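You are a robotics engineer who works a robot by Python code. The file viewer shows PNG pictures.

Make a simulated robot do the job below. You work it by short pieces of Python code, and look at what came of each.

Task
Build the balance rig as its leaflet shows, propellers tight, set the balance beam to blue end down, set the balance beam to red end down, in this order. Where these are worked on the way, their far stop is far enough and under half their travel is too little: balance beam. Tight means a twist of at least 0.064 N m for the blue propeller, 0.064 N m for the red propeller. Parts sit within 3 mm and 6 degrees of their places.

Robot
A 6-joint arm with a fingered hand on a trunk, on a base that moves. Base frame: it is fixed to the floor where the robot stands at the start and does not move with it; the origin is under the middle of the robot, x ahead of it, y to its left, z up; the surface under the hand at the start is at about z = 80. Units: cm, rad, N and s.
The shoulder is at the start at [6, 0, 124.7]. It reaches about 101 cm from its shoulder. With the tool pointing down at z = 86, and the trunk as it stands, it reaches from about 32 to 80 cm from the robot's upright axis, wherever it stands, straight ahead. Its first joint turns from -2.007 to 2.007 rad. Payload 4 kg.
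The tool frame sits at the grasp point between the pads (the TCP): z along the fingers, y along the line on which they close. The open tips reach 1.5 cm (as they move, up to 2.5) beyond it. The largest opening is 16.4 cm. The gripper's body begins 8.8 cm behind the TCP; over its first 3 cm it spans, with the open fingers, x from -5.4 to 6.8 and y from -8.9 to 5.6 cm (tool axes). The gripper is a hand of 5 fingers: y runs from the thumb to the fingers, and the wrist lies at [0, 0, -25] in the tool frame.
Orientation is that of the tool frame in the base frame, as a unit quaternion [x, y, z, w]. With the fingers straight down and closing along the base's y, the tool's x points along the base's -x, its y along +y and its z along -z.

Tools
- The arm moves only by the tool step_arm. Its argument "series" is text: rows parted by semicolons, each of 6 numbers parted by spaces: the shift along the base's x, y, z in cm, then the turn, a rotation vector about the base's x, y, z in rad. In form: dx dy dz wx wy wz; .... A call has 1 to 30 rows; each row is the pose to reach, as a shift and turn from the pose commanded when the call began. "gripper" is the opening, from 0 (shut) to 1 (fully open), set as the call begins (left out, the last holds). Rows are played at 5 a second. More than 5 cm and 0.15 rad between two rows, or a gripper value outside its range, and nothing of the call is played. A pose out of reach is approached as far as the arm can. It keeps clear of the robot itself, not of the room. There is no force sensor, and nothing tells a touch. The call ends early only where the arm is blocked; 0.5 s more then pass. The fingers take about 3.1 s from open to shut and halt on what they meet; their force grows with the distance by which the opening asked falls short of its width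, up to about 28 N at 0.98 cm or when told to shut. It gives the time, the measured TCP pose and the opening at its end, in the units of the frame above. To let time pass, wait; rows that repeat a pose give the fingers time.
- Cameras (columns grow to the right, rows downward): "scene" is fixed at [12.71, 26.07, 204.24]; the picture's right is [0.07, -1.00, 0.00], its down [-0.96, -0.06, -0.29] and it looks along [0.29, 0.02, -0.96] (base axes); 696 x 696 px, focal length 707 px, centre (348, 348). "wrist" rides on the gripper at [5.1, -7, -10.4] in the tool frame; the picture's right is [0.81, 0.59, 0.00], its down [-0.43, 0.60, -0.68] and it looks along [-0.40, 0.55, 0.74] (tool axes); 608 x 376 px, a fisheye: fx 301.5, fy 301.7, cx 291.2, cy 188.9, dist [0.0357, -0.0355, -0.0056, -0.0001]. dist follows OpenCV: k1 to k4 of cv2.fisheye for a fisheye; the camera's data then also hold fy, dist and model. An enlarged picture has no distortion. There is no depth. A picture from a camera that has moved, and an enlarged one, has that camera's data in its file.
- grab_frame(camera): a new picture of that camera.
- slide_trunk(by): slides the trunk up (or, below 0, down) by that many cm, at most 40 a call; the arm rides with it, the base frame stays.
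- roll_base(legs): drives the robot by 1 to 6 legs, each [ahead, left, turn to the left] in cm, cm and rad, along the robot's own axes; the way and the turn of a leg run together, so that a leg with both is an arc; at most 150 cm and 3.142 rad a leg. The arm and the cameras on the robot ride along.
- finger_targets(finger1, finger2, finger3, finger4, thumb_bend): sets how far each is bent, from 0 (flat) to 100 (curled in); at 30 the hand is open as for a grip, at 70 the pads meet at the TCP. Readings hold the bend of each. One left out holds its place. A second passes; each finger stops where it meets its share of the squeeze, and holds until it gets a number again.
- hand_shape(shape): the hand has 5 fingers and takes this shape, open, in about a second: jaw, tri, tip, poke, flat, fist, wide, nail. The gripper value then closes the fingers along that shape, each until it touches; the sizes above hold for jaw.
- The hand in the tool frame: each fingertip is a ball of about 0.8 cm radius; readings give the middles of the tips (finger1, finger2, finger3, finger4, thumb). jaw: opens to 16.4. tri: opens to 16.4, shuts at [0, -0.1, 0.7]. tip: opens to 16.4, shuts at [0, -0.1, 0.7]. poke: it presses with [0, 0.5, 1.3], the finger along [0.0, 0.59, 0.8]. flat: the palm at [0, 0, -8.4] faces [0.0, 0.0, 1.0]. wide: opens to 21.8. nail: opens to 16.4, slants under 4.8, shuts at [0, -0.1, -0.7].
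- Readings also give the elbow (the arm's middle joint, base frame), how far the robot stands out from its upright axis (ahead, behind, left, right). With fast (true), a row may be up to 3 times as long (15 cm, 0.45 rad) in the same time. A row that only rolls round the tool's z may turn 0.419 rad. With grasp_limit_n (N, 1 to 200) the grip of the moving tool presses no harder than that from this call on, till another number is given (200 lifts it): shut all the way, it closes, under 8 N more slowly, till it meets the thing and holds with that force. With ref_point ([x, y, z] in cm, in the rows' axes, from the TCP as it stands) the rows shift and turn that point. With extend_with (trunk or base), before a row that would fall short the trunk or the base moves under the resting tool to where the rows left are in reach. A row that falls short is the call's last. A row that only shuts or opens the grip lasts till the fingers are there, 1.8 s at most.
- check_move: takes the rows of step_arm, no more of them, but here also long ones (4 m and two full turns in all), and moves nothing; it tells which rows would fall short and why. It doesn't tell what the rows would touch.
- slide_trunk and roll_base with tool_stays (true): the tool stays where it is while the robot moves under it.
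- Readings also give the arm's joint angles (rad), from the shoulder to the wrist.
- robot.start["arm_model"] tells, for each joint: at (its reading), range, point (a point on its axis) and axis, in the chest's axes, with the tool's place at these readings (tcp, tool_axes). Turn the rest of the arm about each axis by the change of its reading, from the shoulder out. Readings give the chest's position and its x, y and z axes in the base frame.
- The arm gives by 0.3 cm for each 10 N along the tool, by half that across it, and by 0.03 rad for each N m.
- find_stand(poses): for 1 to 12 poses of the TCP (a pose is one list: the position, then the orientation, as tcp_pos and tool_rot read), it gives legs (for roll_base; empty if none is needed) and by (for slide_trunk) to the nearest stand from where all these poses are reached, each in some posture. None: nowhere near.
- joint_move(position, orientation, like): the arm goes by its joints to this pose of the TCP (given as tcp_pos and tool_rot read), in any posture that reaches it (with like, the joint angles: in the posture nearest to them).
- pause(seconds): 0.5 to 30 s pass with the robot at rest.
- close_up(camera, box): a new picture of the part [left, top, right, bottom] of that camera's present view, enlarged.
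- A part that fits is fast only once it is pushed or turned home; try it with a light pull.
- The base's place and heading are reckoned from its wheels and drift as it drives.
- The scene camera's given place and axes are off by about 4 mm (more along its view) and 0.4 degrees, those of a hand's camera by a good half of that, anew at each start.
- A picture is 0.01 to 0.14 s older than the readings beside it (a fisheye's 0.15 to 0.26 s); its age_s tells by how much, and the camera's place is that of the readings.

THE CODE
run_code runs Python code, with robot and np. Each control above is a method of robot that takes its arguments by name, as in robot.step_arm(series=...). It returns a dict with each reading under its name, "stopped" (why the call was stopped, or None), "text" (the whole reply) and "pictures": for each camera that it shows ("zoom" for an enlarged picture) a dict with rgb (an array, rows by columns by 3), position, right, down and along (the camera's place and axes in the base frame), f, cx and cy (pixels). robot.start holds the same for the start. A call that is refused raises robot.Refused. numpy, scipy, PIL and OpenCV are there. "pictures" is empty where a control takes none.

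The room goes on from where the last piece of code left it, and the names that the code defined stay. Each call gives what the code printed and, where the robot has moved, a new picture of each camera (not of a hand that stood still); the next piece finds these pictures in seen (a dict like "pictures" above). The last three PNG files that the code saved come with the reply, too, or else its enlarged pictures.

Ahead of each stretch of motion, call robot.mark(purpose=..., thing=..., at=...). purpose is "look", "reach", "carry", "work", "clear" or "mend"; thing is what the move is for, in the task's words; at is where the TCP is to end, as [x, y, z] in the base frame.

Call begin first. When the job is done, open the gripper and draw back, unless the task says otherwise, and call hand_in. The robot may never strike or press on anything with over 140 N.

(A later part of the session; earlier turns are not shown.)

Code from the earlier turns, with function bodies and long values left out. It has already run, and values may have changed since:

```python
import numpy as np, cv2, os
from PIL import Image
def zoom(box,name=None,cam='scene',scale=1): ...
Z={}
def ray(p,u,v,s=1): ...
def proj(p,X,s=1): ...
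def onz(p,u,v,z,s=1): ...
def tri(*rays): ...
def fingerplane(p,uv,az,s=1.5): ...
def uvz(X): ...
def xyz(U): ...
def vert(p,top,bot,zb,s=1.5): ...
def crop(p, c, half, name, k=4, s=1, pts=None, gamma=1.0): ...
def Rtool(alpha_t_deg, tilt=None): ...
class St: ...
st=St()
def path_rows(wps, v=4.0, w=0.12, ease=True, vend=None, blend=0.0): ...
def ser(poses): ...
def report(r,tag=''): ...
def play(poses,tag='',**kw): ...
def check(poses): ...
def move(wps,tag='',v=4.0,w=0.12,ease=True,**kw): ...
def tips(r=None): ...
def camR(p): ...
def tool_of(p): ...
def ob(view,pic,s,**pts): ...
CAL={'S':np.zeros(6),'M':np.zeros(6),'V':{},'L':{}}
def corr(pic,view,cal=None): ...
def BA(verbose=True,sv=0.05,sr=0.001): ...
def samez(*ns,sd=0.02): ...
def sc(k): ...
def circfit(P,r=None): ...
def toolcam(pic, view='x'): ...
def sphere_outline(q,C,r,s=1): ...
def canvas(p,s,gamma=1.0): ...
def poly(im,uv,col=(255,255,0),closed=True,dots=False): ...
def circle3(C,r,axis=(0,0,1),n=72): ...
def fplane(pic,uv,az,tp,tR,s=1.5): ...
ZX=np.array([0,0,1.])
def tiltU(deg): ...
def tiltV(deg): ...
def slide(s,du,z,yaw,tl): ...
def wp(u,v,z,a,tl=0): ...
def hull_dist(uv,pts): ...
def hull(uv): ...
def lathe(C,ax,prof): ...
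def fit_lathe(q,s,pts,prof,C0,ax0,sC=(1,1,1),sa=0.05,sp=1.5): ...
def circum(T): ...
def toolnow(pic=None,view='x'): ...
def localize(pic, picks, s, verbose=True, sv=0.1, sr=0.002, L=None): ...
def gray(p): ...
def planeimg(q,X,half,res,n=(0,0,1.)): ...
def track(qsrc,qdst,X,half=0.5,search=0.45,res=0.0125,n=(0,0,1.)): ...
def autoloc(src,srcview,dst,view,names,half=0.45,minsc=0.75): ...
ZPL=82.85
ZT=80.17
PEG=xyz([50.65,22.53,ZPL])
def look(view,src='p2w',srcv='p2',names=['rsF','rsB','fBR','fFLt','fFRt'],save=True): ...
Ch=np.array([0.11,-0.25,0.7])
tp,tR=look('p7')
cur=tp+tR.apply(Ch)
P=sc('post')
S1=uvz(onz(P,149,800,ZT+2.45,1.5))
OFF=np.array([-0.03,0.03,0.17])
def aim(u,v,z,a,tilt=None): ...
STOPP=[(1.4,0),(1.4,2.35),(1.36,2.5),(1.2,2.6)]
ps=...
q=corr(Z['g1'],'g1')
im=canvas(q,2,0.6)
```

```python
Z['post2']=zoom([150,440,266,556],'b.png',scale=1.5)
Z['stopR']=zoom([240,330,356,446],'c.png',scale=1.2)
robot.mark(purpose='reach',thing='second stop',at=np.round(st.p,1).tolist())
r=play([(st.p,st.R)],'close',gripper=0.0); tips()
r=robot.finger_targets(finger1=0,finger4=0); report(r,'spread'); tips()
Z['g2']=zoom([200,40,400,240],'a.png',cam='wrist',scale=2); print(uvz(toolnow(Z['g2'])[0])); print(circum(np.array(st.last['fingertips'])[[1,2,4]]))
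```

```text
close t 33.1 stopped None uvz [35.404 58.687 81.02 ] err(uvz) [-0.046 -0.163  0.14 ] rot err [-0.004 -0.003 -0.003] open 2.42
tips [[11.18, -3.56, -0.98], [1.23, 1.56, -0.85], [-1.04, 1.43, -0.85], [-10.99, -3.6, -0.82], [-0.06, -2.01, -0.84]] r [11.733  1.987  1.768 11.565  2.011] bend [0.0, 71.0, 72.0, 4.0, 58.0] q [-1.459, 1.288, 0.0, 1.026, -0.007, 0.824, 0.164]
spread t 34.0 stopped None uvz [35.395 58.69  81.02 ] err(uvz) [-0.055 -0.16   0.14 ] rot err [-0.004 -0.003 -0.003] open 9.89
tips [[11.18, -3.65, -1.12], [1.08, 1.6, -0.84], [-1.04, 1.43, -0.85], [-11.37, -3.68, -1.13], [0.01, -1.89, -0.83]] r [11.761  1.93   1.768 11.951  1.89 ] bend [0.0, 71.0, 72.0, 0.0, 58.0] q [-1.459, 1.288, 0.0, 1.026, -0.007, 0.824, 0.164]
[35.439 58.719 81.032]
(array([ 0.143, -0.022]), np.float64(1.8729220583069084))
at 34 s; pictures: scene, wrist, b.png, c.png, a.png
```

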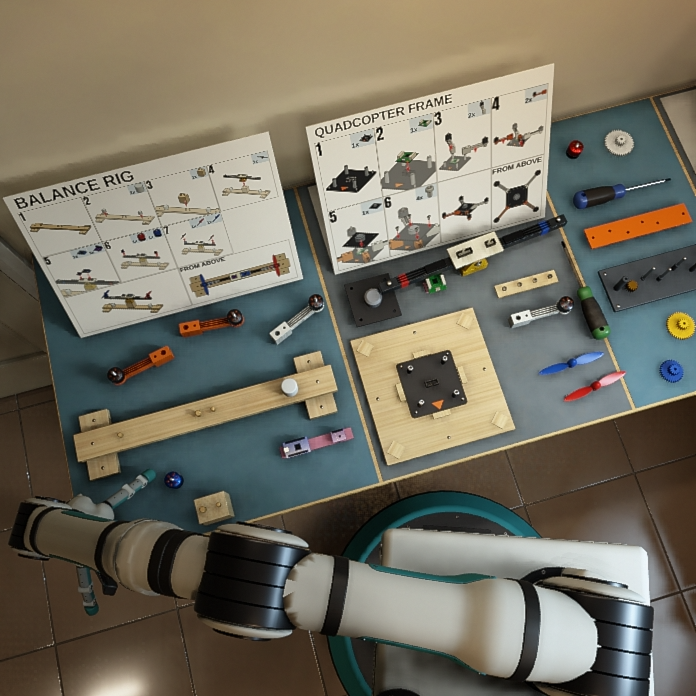

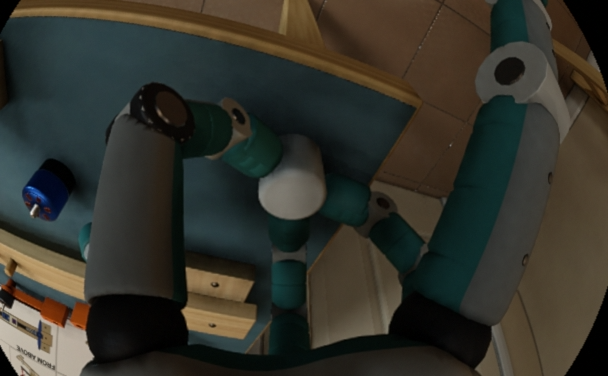

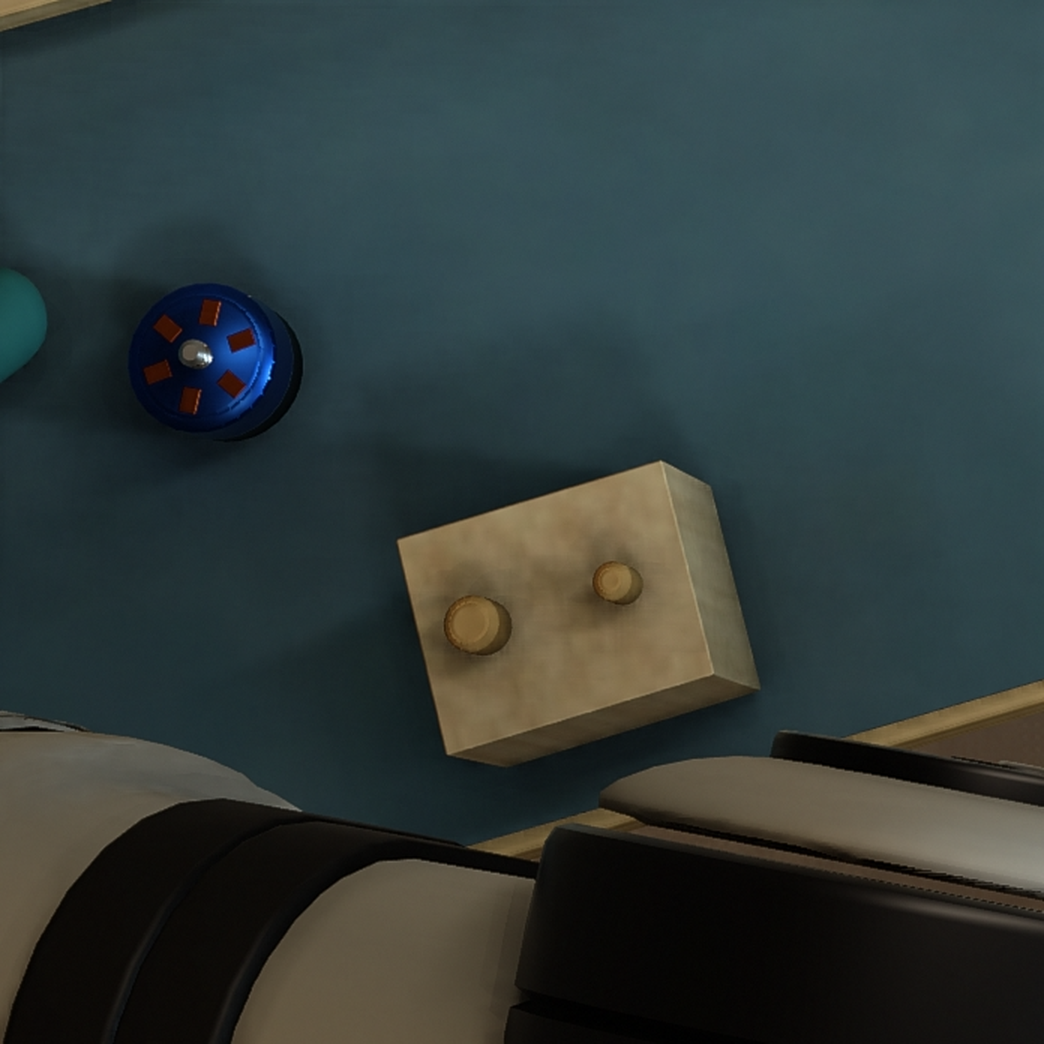

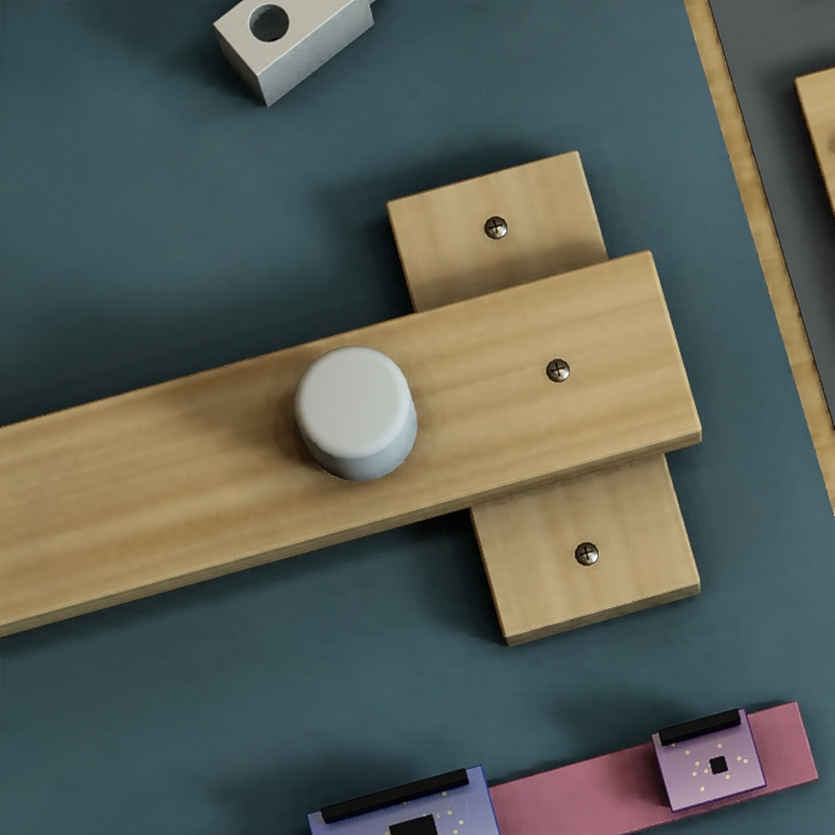

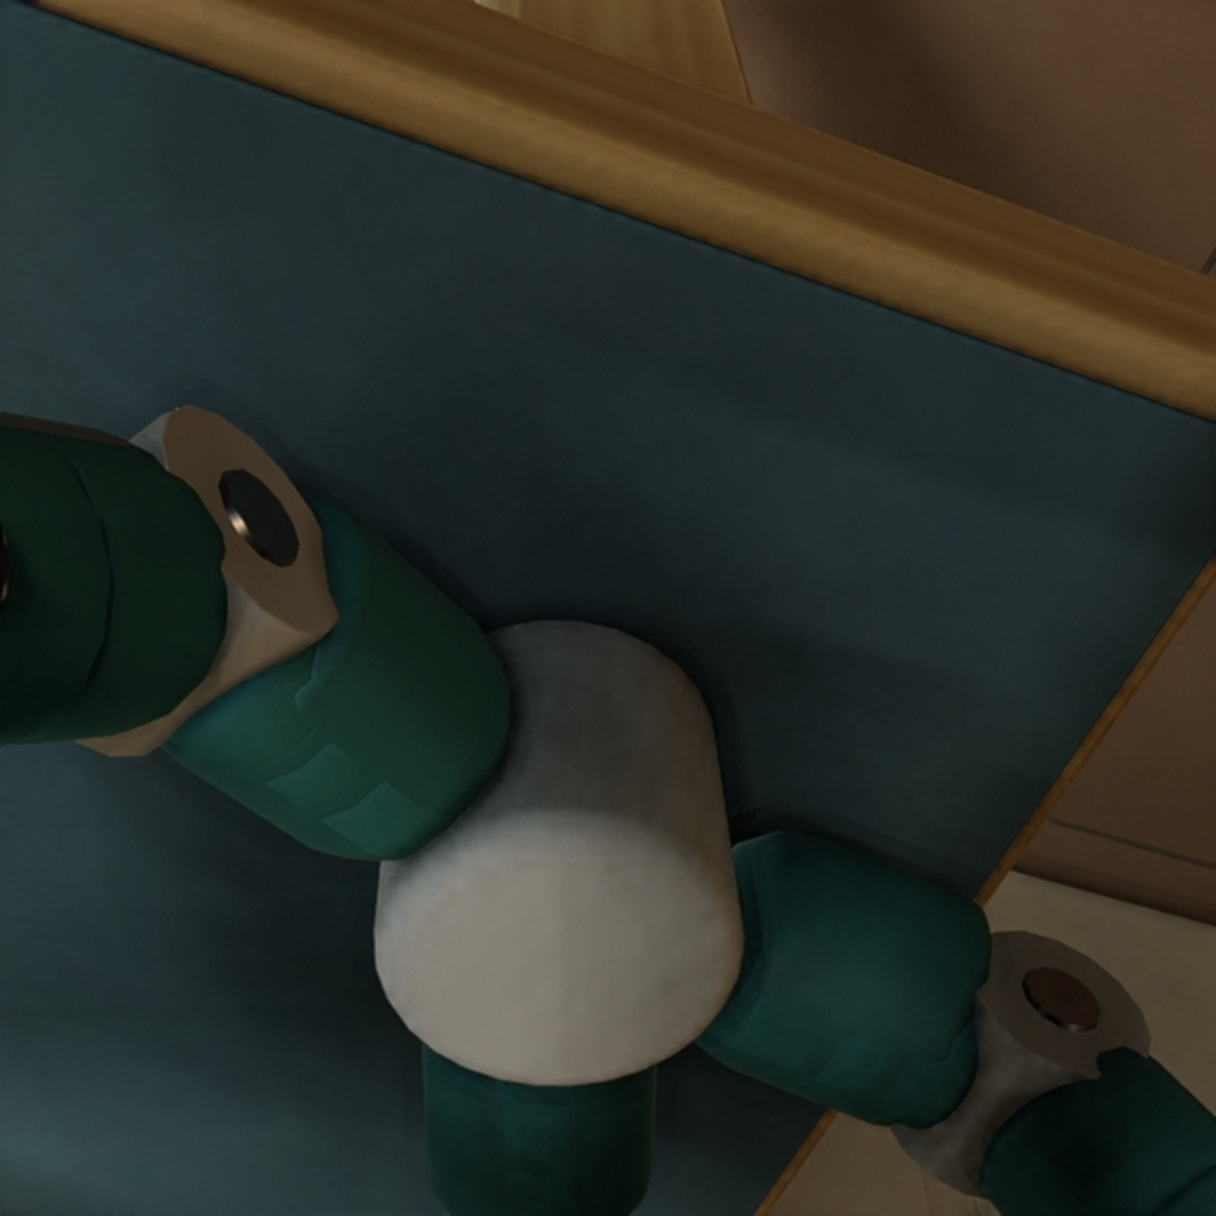

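```python
Ch=np.array([0.135,-0.01,0.82])
PEG=xyz([50.55,52.43,ZPL])
def aim_part(X,R,Ch): return (np.array(X)-R.apply(Ch)-xyz(OFF),R)
robot.mark(purpose='carry',thing='second stop onto its peg',at=np.round(PEG+[0,0,0.8],1).tolist())
R55=Rtool(55)
r=move([(st.p+[0,0,4.5],R55),aim(40,57,88.5,55),aim_part(PEG+[0,0,4.9],R55,Ch),aim_part(PEG+[0,0,4.1],R55,Ch)],'hover pegL',v=3.5)
Z['l1w']=zoom([100,0,476,376],'b.png',cam='wrist',scale=2); Z['l1']=zoom([200,40,400,240],'a.png',cam='wrist',scale=2); print(uvz(toolnow(Z['l1'])[0]))
qL=crop(sc('s_rigL'),(250,390),200,'c.png',k=3)
```

```text
hover pegL t 36.2 stopped None uvz [50.746 52.227 87.64 ] err(uvz) [ 0.049 -0.103  0.04 ] rot err [-0.003 -0.001 -0.003] open 9.85
[50.759 52.261 87.551]
at 36 s; pictures: scene, wrist, b.png, a.png, c.png
```

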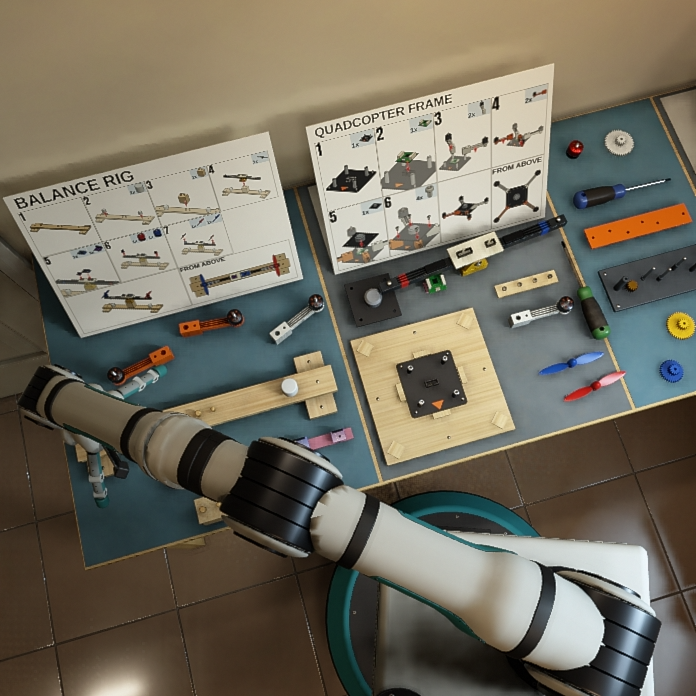

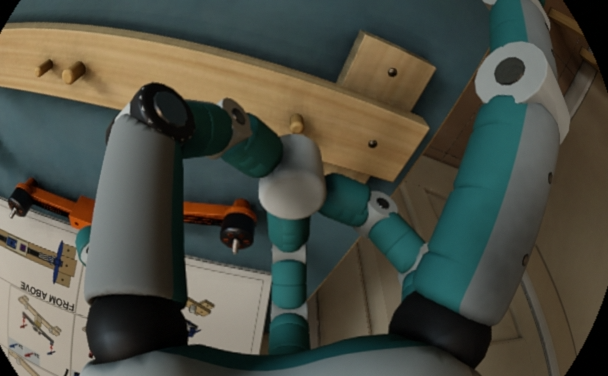

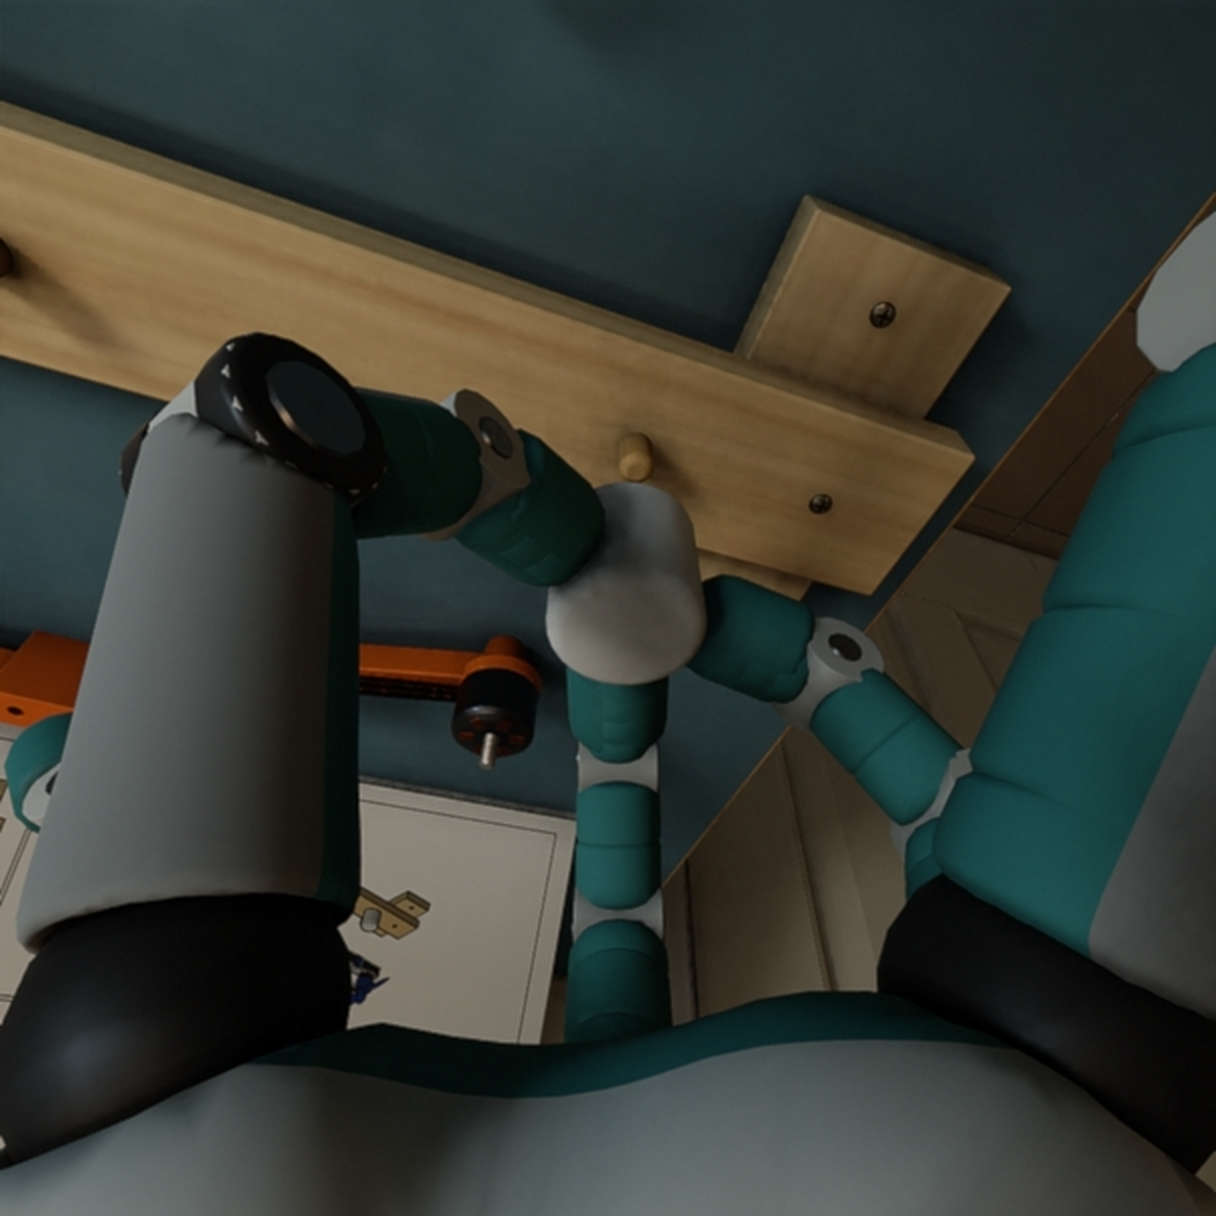

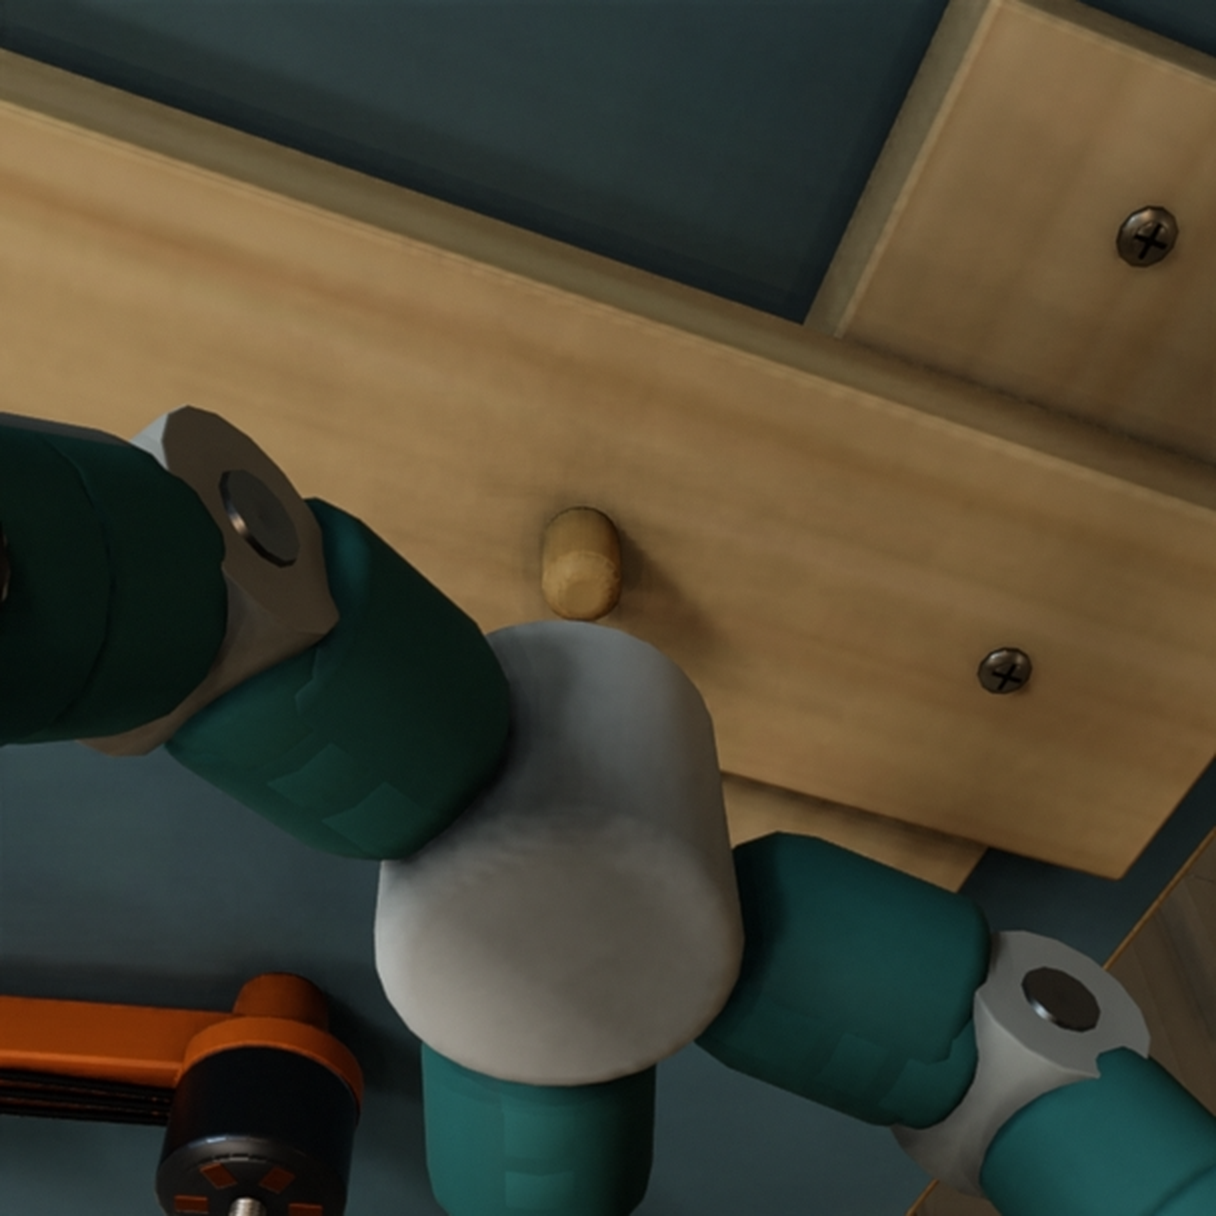

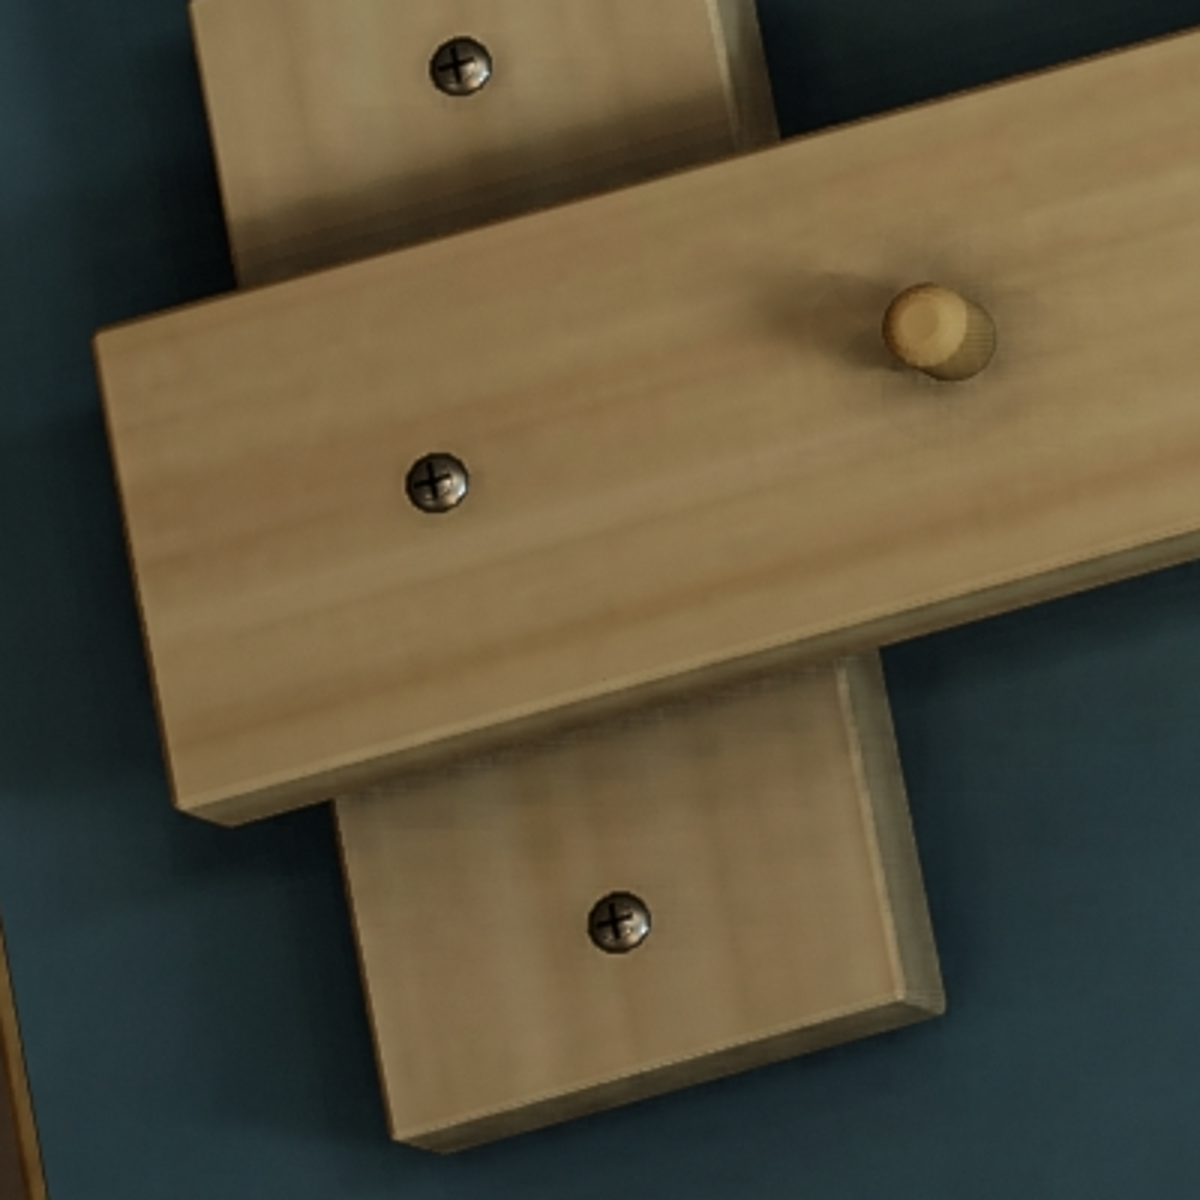

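```python
qL=crop(Z['s_rigL'],(250,390),200,None,k=3)
ob('S',qL,1,lsM=(432,480),lsF=(614,919),pegL=(920,322),plBL=(96,337),plFL=(176,806),gFR=(899,998),gFL=(394,1138))
ob('l1',Z['l1'],2,lsM=(1007,675),lsF=(1152,240),pegL=(582,590),plBL=(1119,878))
ob('l1',Z['l1w'],2,plFL=(974,457),gFR=(818,211),gFL=(1010,290))
samez('lsM','rsM',sd=.03);samez('lsF','rsF',sd=.03);samez('gFR','gFL','fFLt',sd=.04)
c=BA(sv=0.07,sr=0.002)
for n in ['lsM','rsM','lsF','rsF','pegL','plBL','plFL','gFR','gFL','fFLb']: print(n,uvz(c['L'][n]))
Z['l1c']=zoom([20,30,110,120],'a.png',cam='wrist',scale=1.5)
qC=crop(Z['s_rigC'],(345,358),80,'b.png',k=6)
pts=[(490,631),(520,623),(555,620),(600,624),(650,643),(690,676),(712,715),(722,780),(735,860),(744,935),(738,985),(700,1035),(640,1072),(565,1085),(490,1075),(430,1045),(390,995),(375,940),(378,870)]
Ch,axh=fit_lathe(toolcam(Z['l1']),2,pts,STOPP,[0.13,0,0.82],[0,0,-1.],sC=(1,1,.1),sa=0.01)
tp,tR=toolnow(Z['l1'],'l1'); print('off',uvz(tp+tR.apply(Ch)-c['L']['pegL']),'tool-cmd',uvz(tp-st.p))
```

```text
rms 0.795454301870591 big [('axle', 'w0', [-2.7, 3.3])]
S [-0.154  0.032 -0.442] [0.703 2.522 1.775] M [ 0.065  0.028 -0.049] [-3.512  1.003  0.158] sdM [0.103 0.105 0.19 ] [2.326 2.495 1.798]
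h1 [-0.001 -0.02   0.   ] [-0.23   0.129  0.074]
l1 [-0.012 -0.027 -0.01 ] [-0.442 -0.25   0.735]
p1 [-0.033  0.082 -0.068] [0.578 0.598 0.183]
p2 [ 0.013 -0.065  0.111] [-0.412 -0.595  0.262]
p3 [ 0.036  0.03  -0.042] [ 0.224  0.045 -0.322]
w0 [ 0.002 -0.001  0.015] [ 1.155  0.398 -1.033]
lsM [50.573 57.631 82.917]
rsM [50.646 17.587 82.923]
lsF [46.288 57.136 81.475]
rsF [46.325 18.068 81.466]
pegL [50.607 52.645 83.734]
plBL [52.835 60.52  82.82 ]
plFL [48.232 60.587 82.643]
gFR [44.861 54.685 81.303]
gFL [44.859 59.557 81.304]
fFLb [44.92  20.498 80.192]
fit C [ 0.224 -0.066  0.76 ] ax [ 0.01   0.007 -1.   ] rms px 1.32 sd [0.009 0.015 0.017 0.008 0.006]
off [-0.087 -0.331  3.046] tool-cmd [ 0.043 -0.091 -0.06 ]
at 36 s; pictures: a.png, b.png
```

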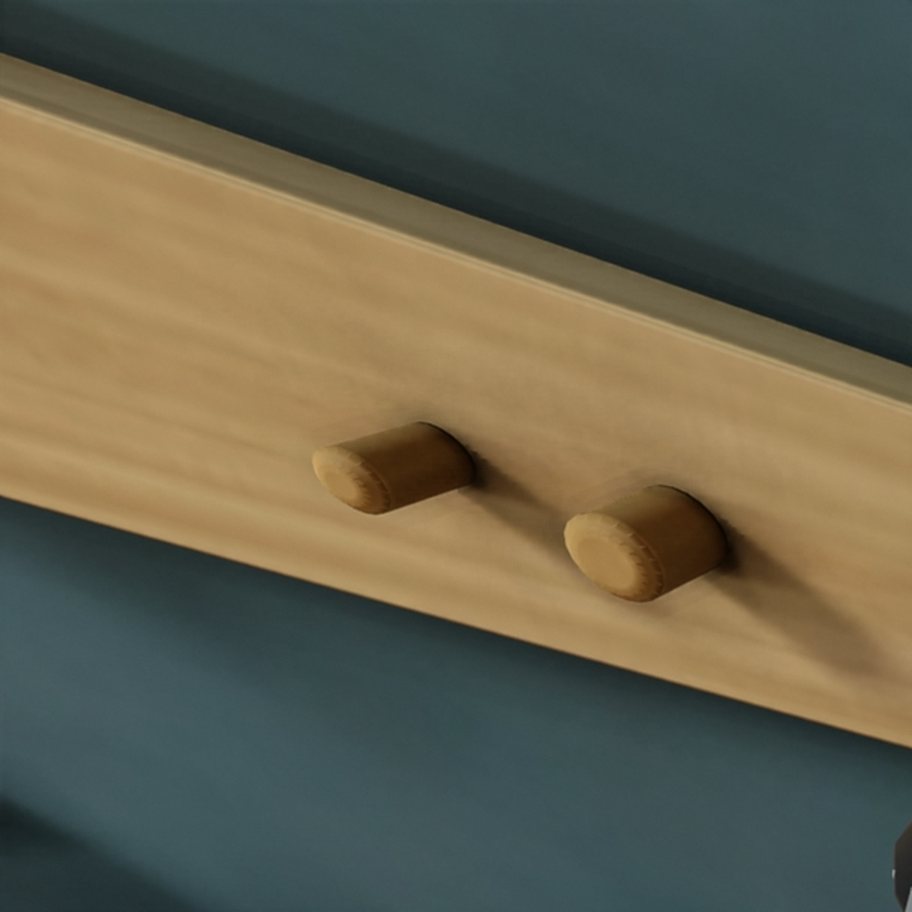

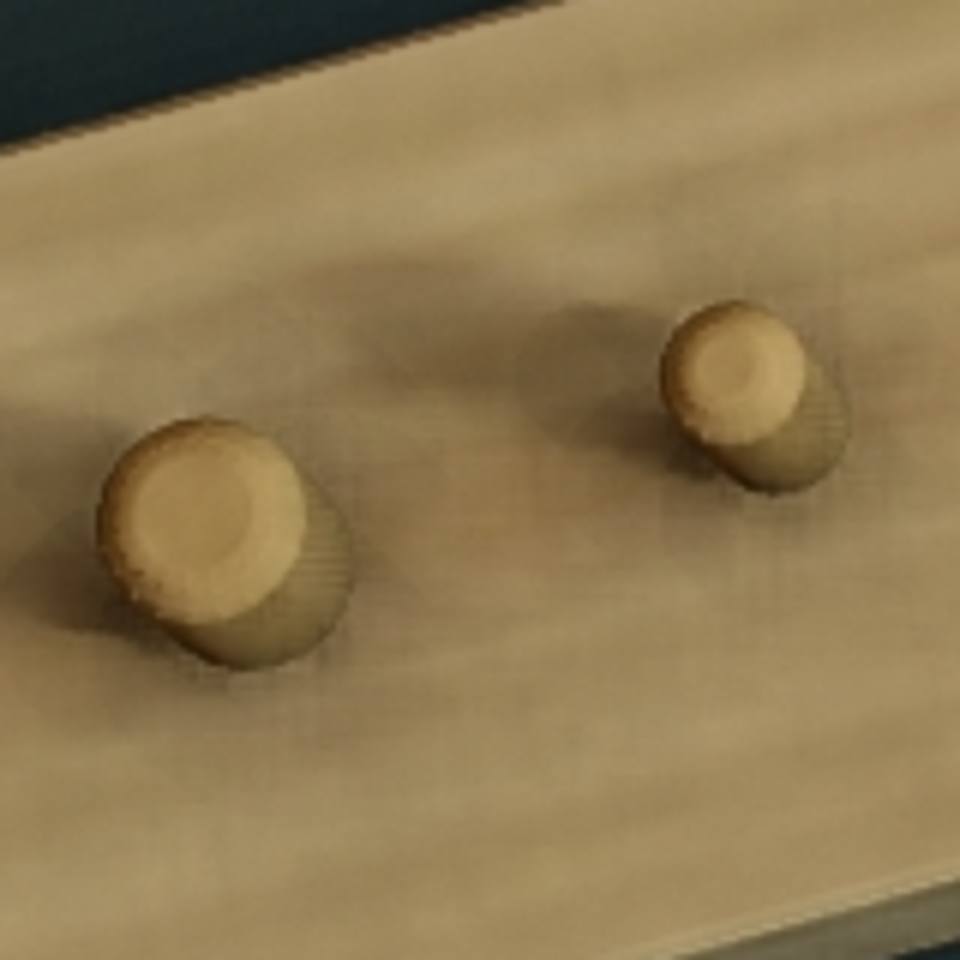

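```python
ob('S',qC,1,pegB=(195,516),pegS=(727,367)); ob('l1',Z['l1c'],1.5,pegB=(603,561),pegS=(344,481))
samez('pegB','pegS',sd=.05)
c=BA(sv=0.07,sr=0.002,verbose=False)
for n in ['lsM','rsM','pegL','pegB','pegS']: print(n,uvz(c['L'][n]))
ZPL=82.8
PEG=c['L']['pegL'].copy(); PEG+=xyz([-0.01,0,0]); PEG[2]=ZPL
tp,tR=toolnow(Z['l1'],'l1'); d=PEG+[0,0,1.2]-(tp+tR.apply(Ch)); print(uvz(d))
r=move([(st.p+[d[0],d[1],-1.0],st.R),(st.p+d,st.R)],'over peg',v=1.2)
LN=['lsM','lsF','plBL','plFL','gFR','gFL']
tp,tR=look('l2','l1w','l1',LN); cur=tp+tR.apply(Ch); print('off',uvz(cur-PEG), 'tool-cmd',uvz(tp-st.p))
q=corr(Z['l2'],'l2'); im=canvas(q,2,0.6)
poly(im,proj(q,np.array([CAL['L'][n] for n in LN]),2),(255,0,0),dots=True)
poly(im,proj(q,circle3(PEG,0.4),2)); poly(im,hull(proj(q,lathe(cur,ZX,STOPP),2)),(0,255,0)); Image.fromarray(im).save('a.png')
```

```text
lsM [50.573 57.624 82.919]
rsM [50.647 17.583 82.923]
pegL [50.604 52.635 83.749]
pegB [50.604 38.904 84.169]
pegS [50.634 36.308 84.11 ]
[ 0.072  0.323 -2.781]
over peg t 37.6 stopped None uvz [50.724 52.554 84.85 ] err(uvz) [-0.044 -0.1    0.031] rot err [-0.004 -0.003 -0.003] open 9.85
{'lsM': [415.5, 281.6], 'lsF': [452.2, 175.6], 'plFL': [503.1, 255.0], 'gFR': [415.0, 114.7], 'gFL': [526.2, 159.7]}
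loc [0.004 0.038 0.015] [ 0.032 -0.006  0.047] res 0.3
off [0.086 0.15  1.245] tool-cmd [ 0.131  0.058 -0.013]
at 38 s; pictures: scene, wrist, a.png
```

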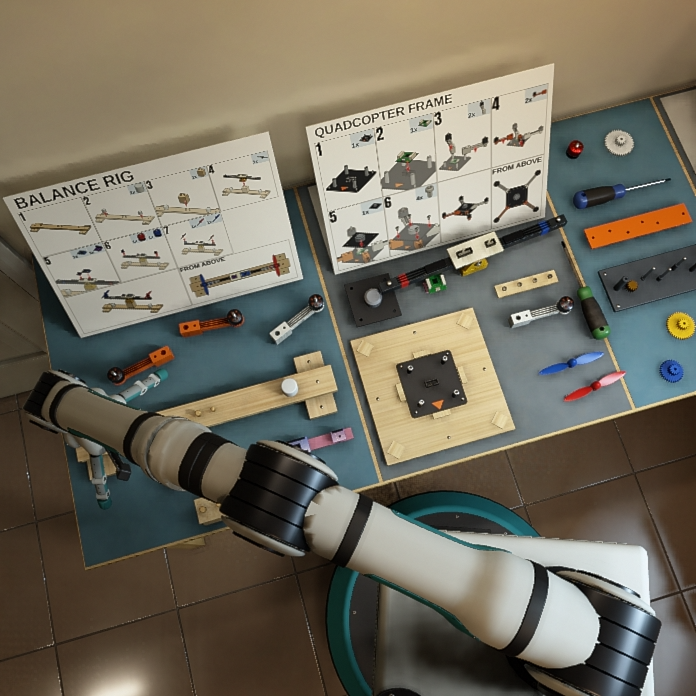

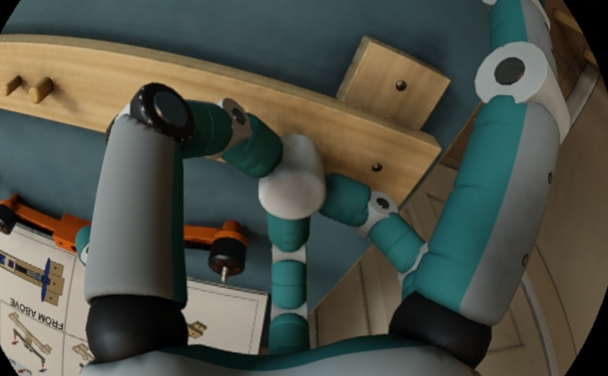

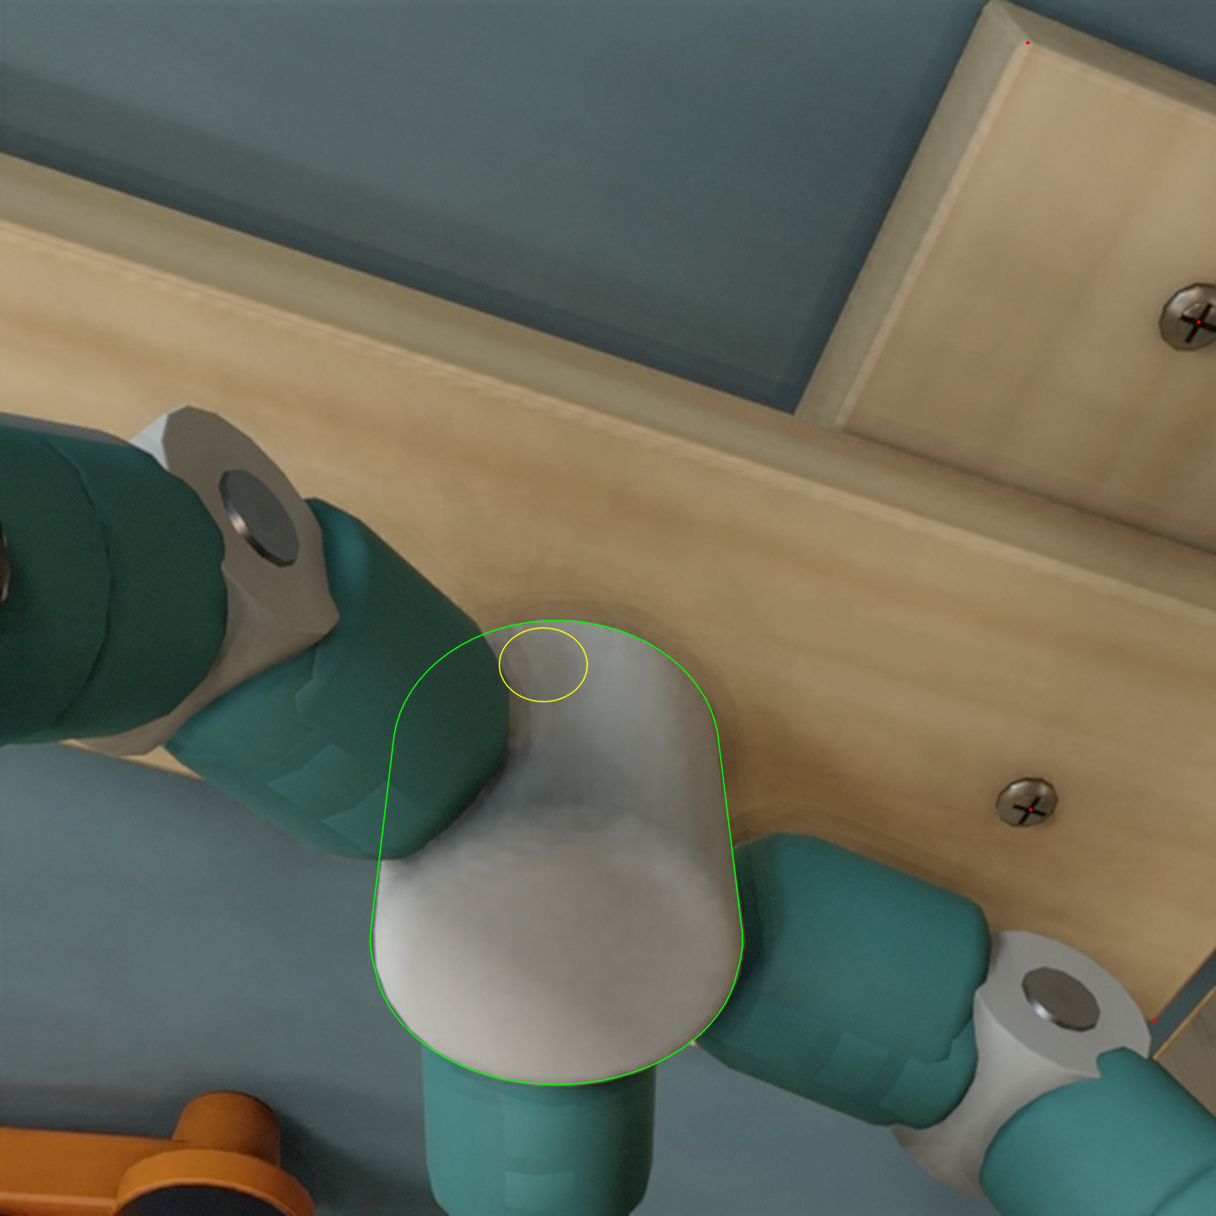

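```python
d=xyz([-0.05,-0.09,0])
r=move([(st.p+d+[0,0,-0.1],st.R),(st.p+d+[0,0,-0.8],st.R)],'engage',v=0.35)
tp,tR=look('l3','l1w','l1',LN); cur=tp+tR.apply(Ch); off=uvz(cur-PEG); print('off',off, 'tool-cmd',uvz(tp-st.p))
v='l3'
if off[2]<0.65 and np.hypot(*off[:2])<0.15:
    r=move([(st.p+[0,0,-off[2]-0.95],st.R)],'press',v=0.4)
    tp,tR=look('l4','l1w','l1',LN); cur=tp+tR.apply(Ch); print('off',uvz(cur-PEG), 'tool-cmd',uvz(tp-st.p)); v='l4'
q=corr(Z[v],v); im=canvas(q,2,0.6)
poly(im,hull(proj(q,lathe(PEG,ZX,STOPP),2))); Image.fromarray(im).save('a.png')
```

```text
engage t 38.9 stopped None uvz [50.78 52.65 84.73] err(uvz) [0.062 0.087 0.711] rot err [-0.002 -0.004 -0.003] open 9.85
{'lsM': [415.2, 287.0], 'lsF': [452.3, 181.0], 'plBL': [440.3, 334.4], 'plFL': [503.6, 260.4], 'gFR': [415.1, 120.1], 'gFL': [526.9, 165.0]}
loc [ 0.119  0.055 -0.022] [-0.083 -0.144  0.159] res 2.1
off [-0.049  0.138  1.039] tool-cmd [0.044 0.136 0.581]
at 39 s; pictures: scene, wrist, a.png
```

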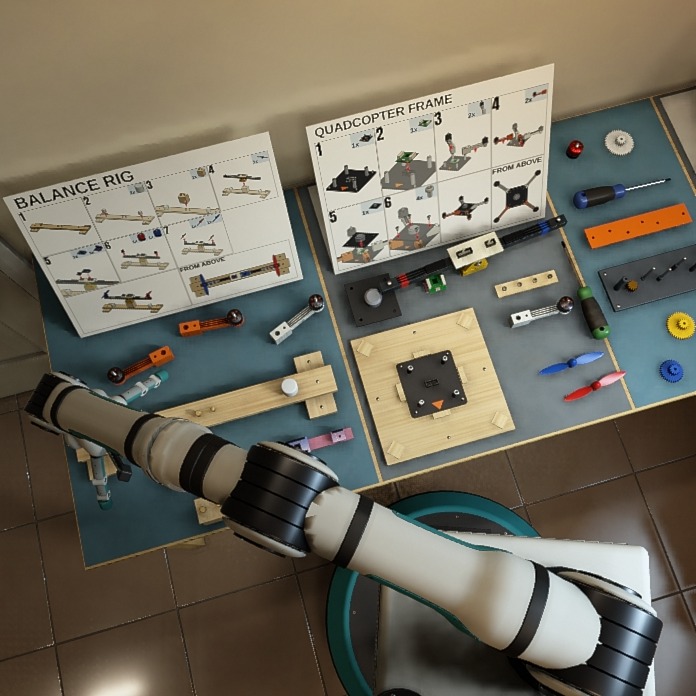

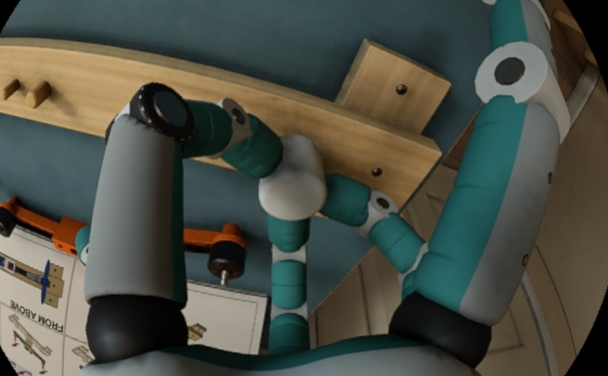

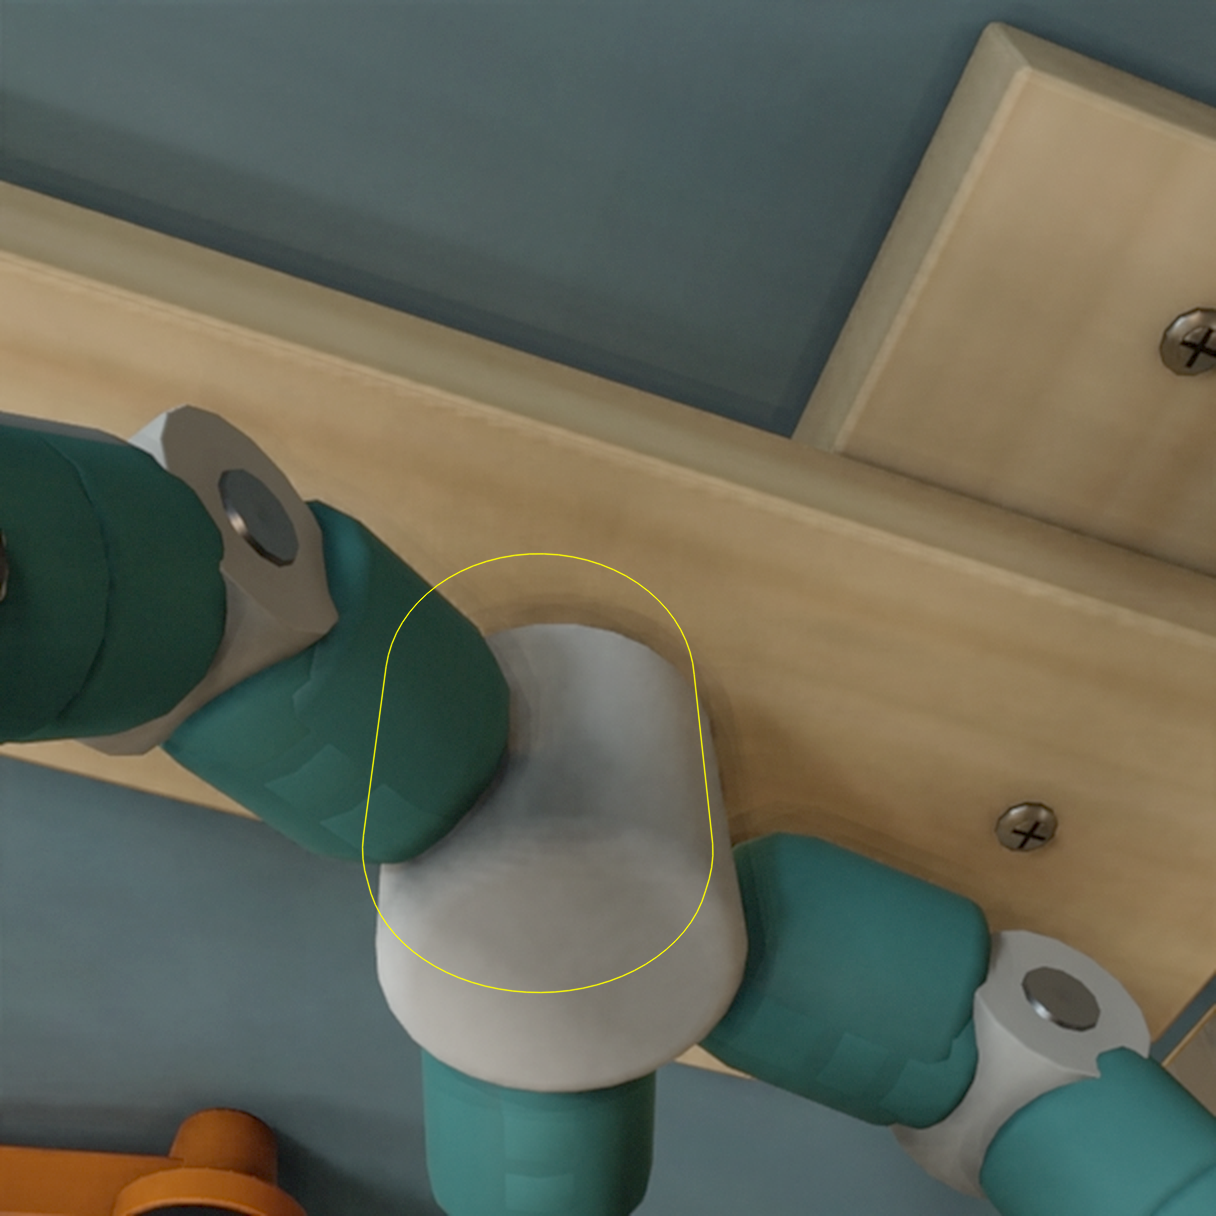

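```python
d=xyz([0.04,-0.13,0])
r=play([(st.p+[0,0,0.3],st.R),(st.p+[0,0,0.55]+d*0.4,st.R),(st.p+[0,0,0.55]+d,st.R),(st.p+[0,0,0.4]+d,st.R),(st.p+[0,0,0.15]+d,st.R)],'slide in')
tp,tR=look('l4','l1w','l1',LN); cur=tp+tR.apply(Ch); off=uvz(cur-PEG); print('off',off, 'tool-cmd',uvz(tp-st.p))
v='l4'
q=corr(Z[v],v); im=canvas(q,2,0.6)
poly(im,hull(proj(q,lathe(PEG+[0,0,off[2]],ZX,STOPP),2))); Image.fromarray(im).save('a.png')
```

```text
slide in t 40.0 stopped None uvz [50.842 52.469 84.62 ] err(uvz) [0.084 0.036 0.451] rot err [-0.001 -0.002 -0.003] open 9.85
{'lsM': [418.8, 286.9], 'lsF': [456.4, 181.3], 'plBL': [440.6, 334.7], 'plFL': [507.3, 260.5], 'gFR': [419.4, 119.9], 'gFL': [531.1, 165.0]}
loc [ 0.097  0.03  -0.043] [-0.144 -0.206  0.232] res 4.8
off [ 0.012 -0.003  1.004] tool-cmd [0.066 0.123 0.397]
at 40 s; pictures: scene, wrist, a.png
```

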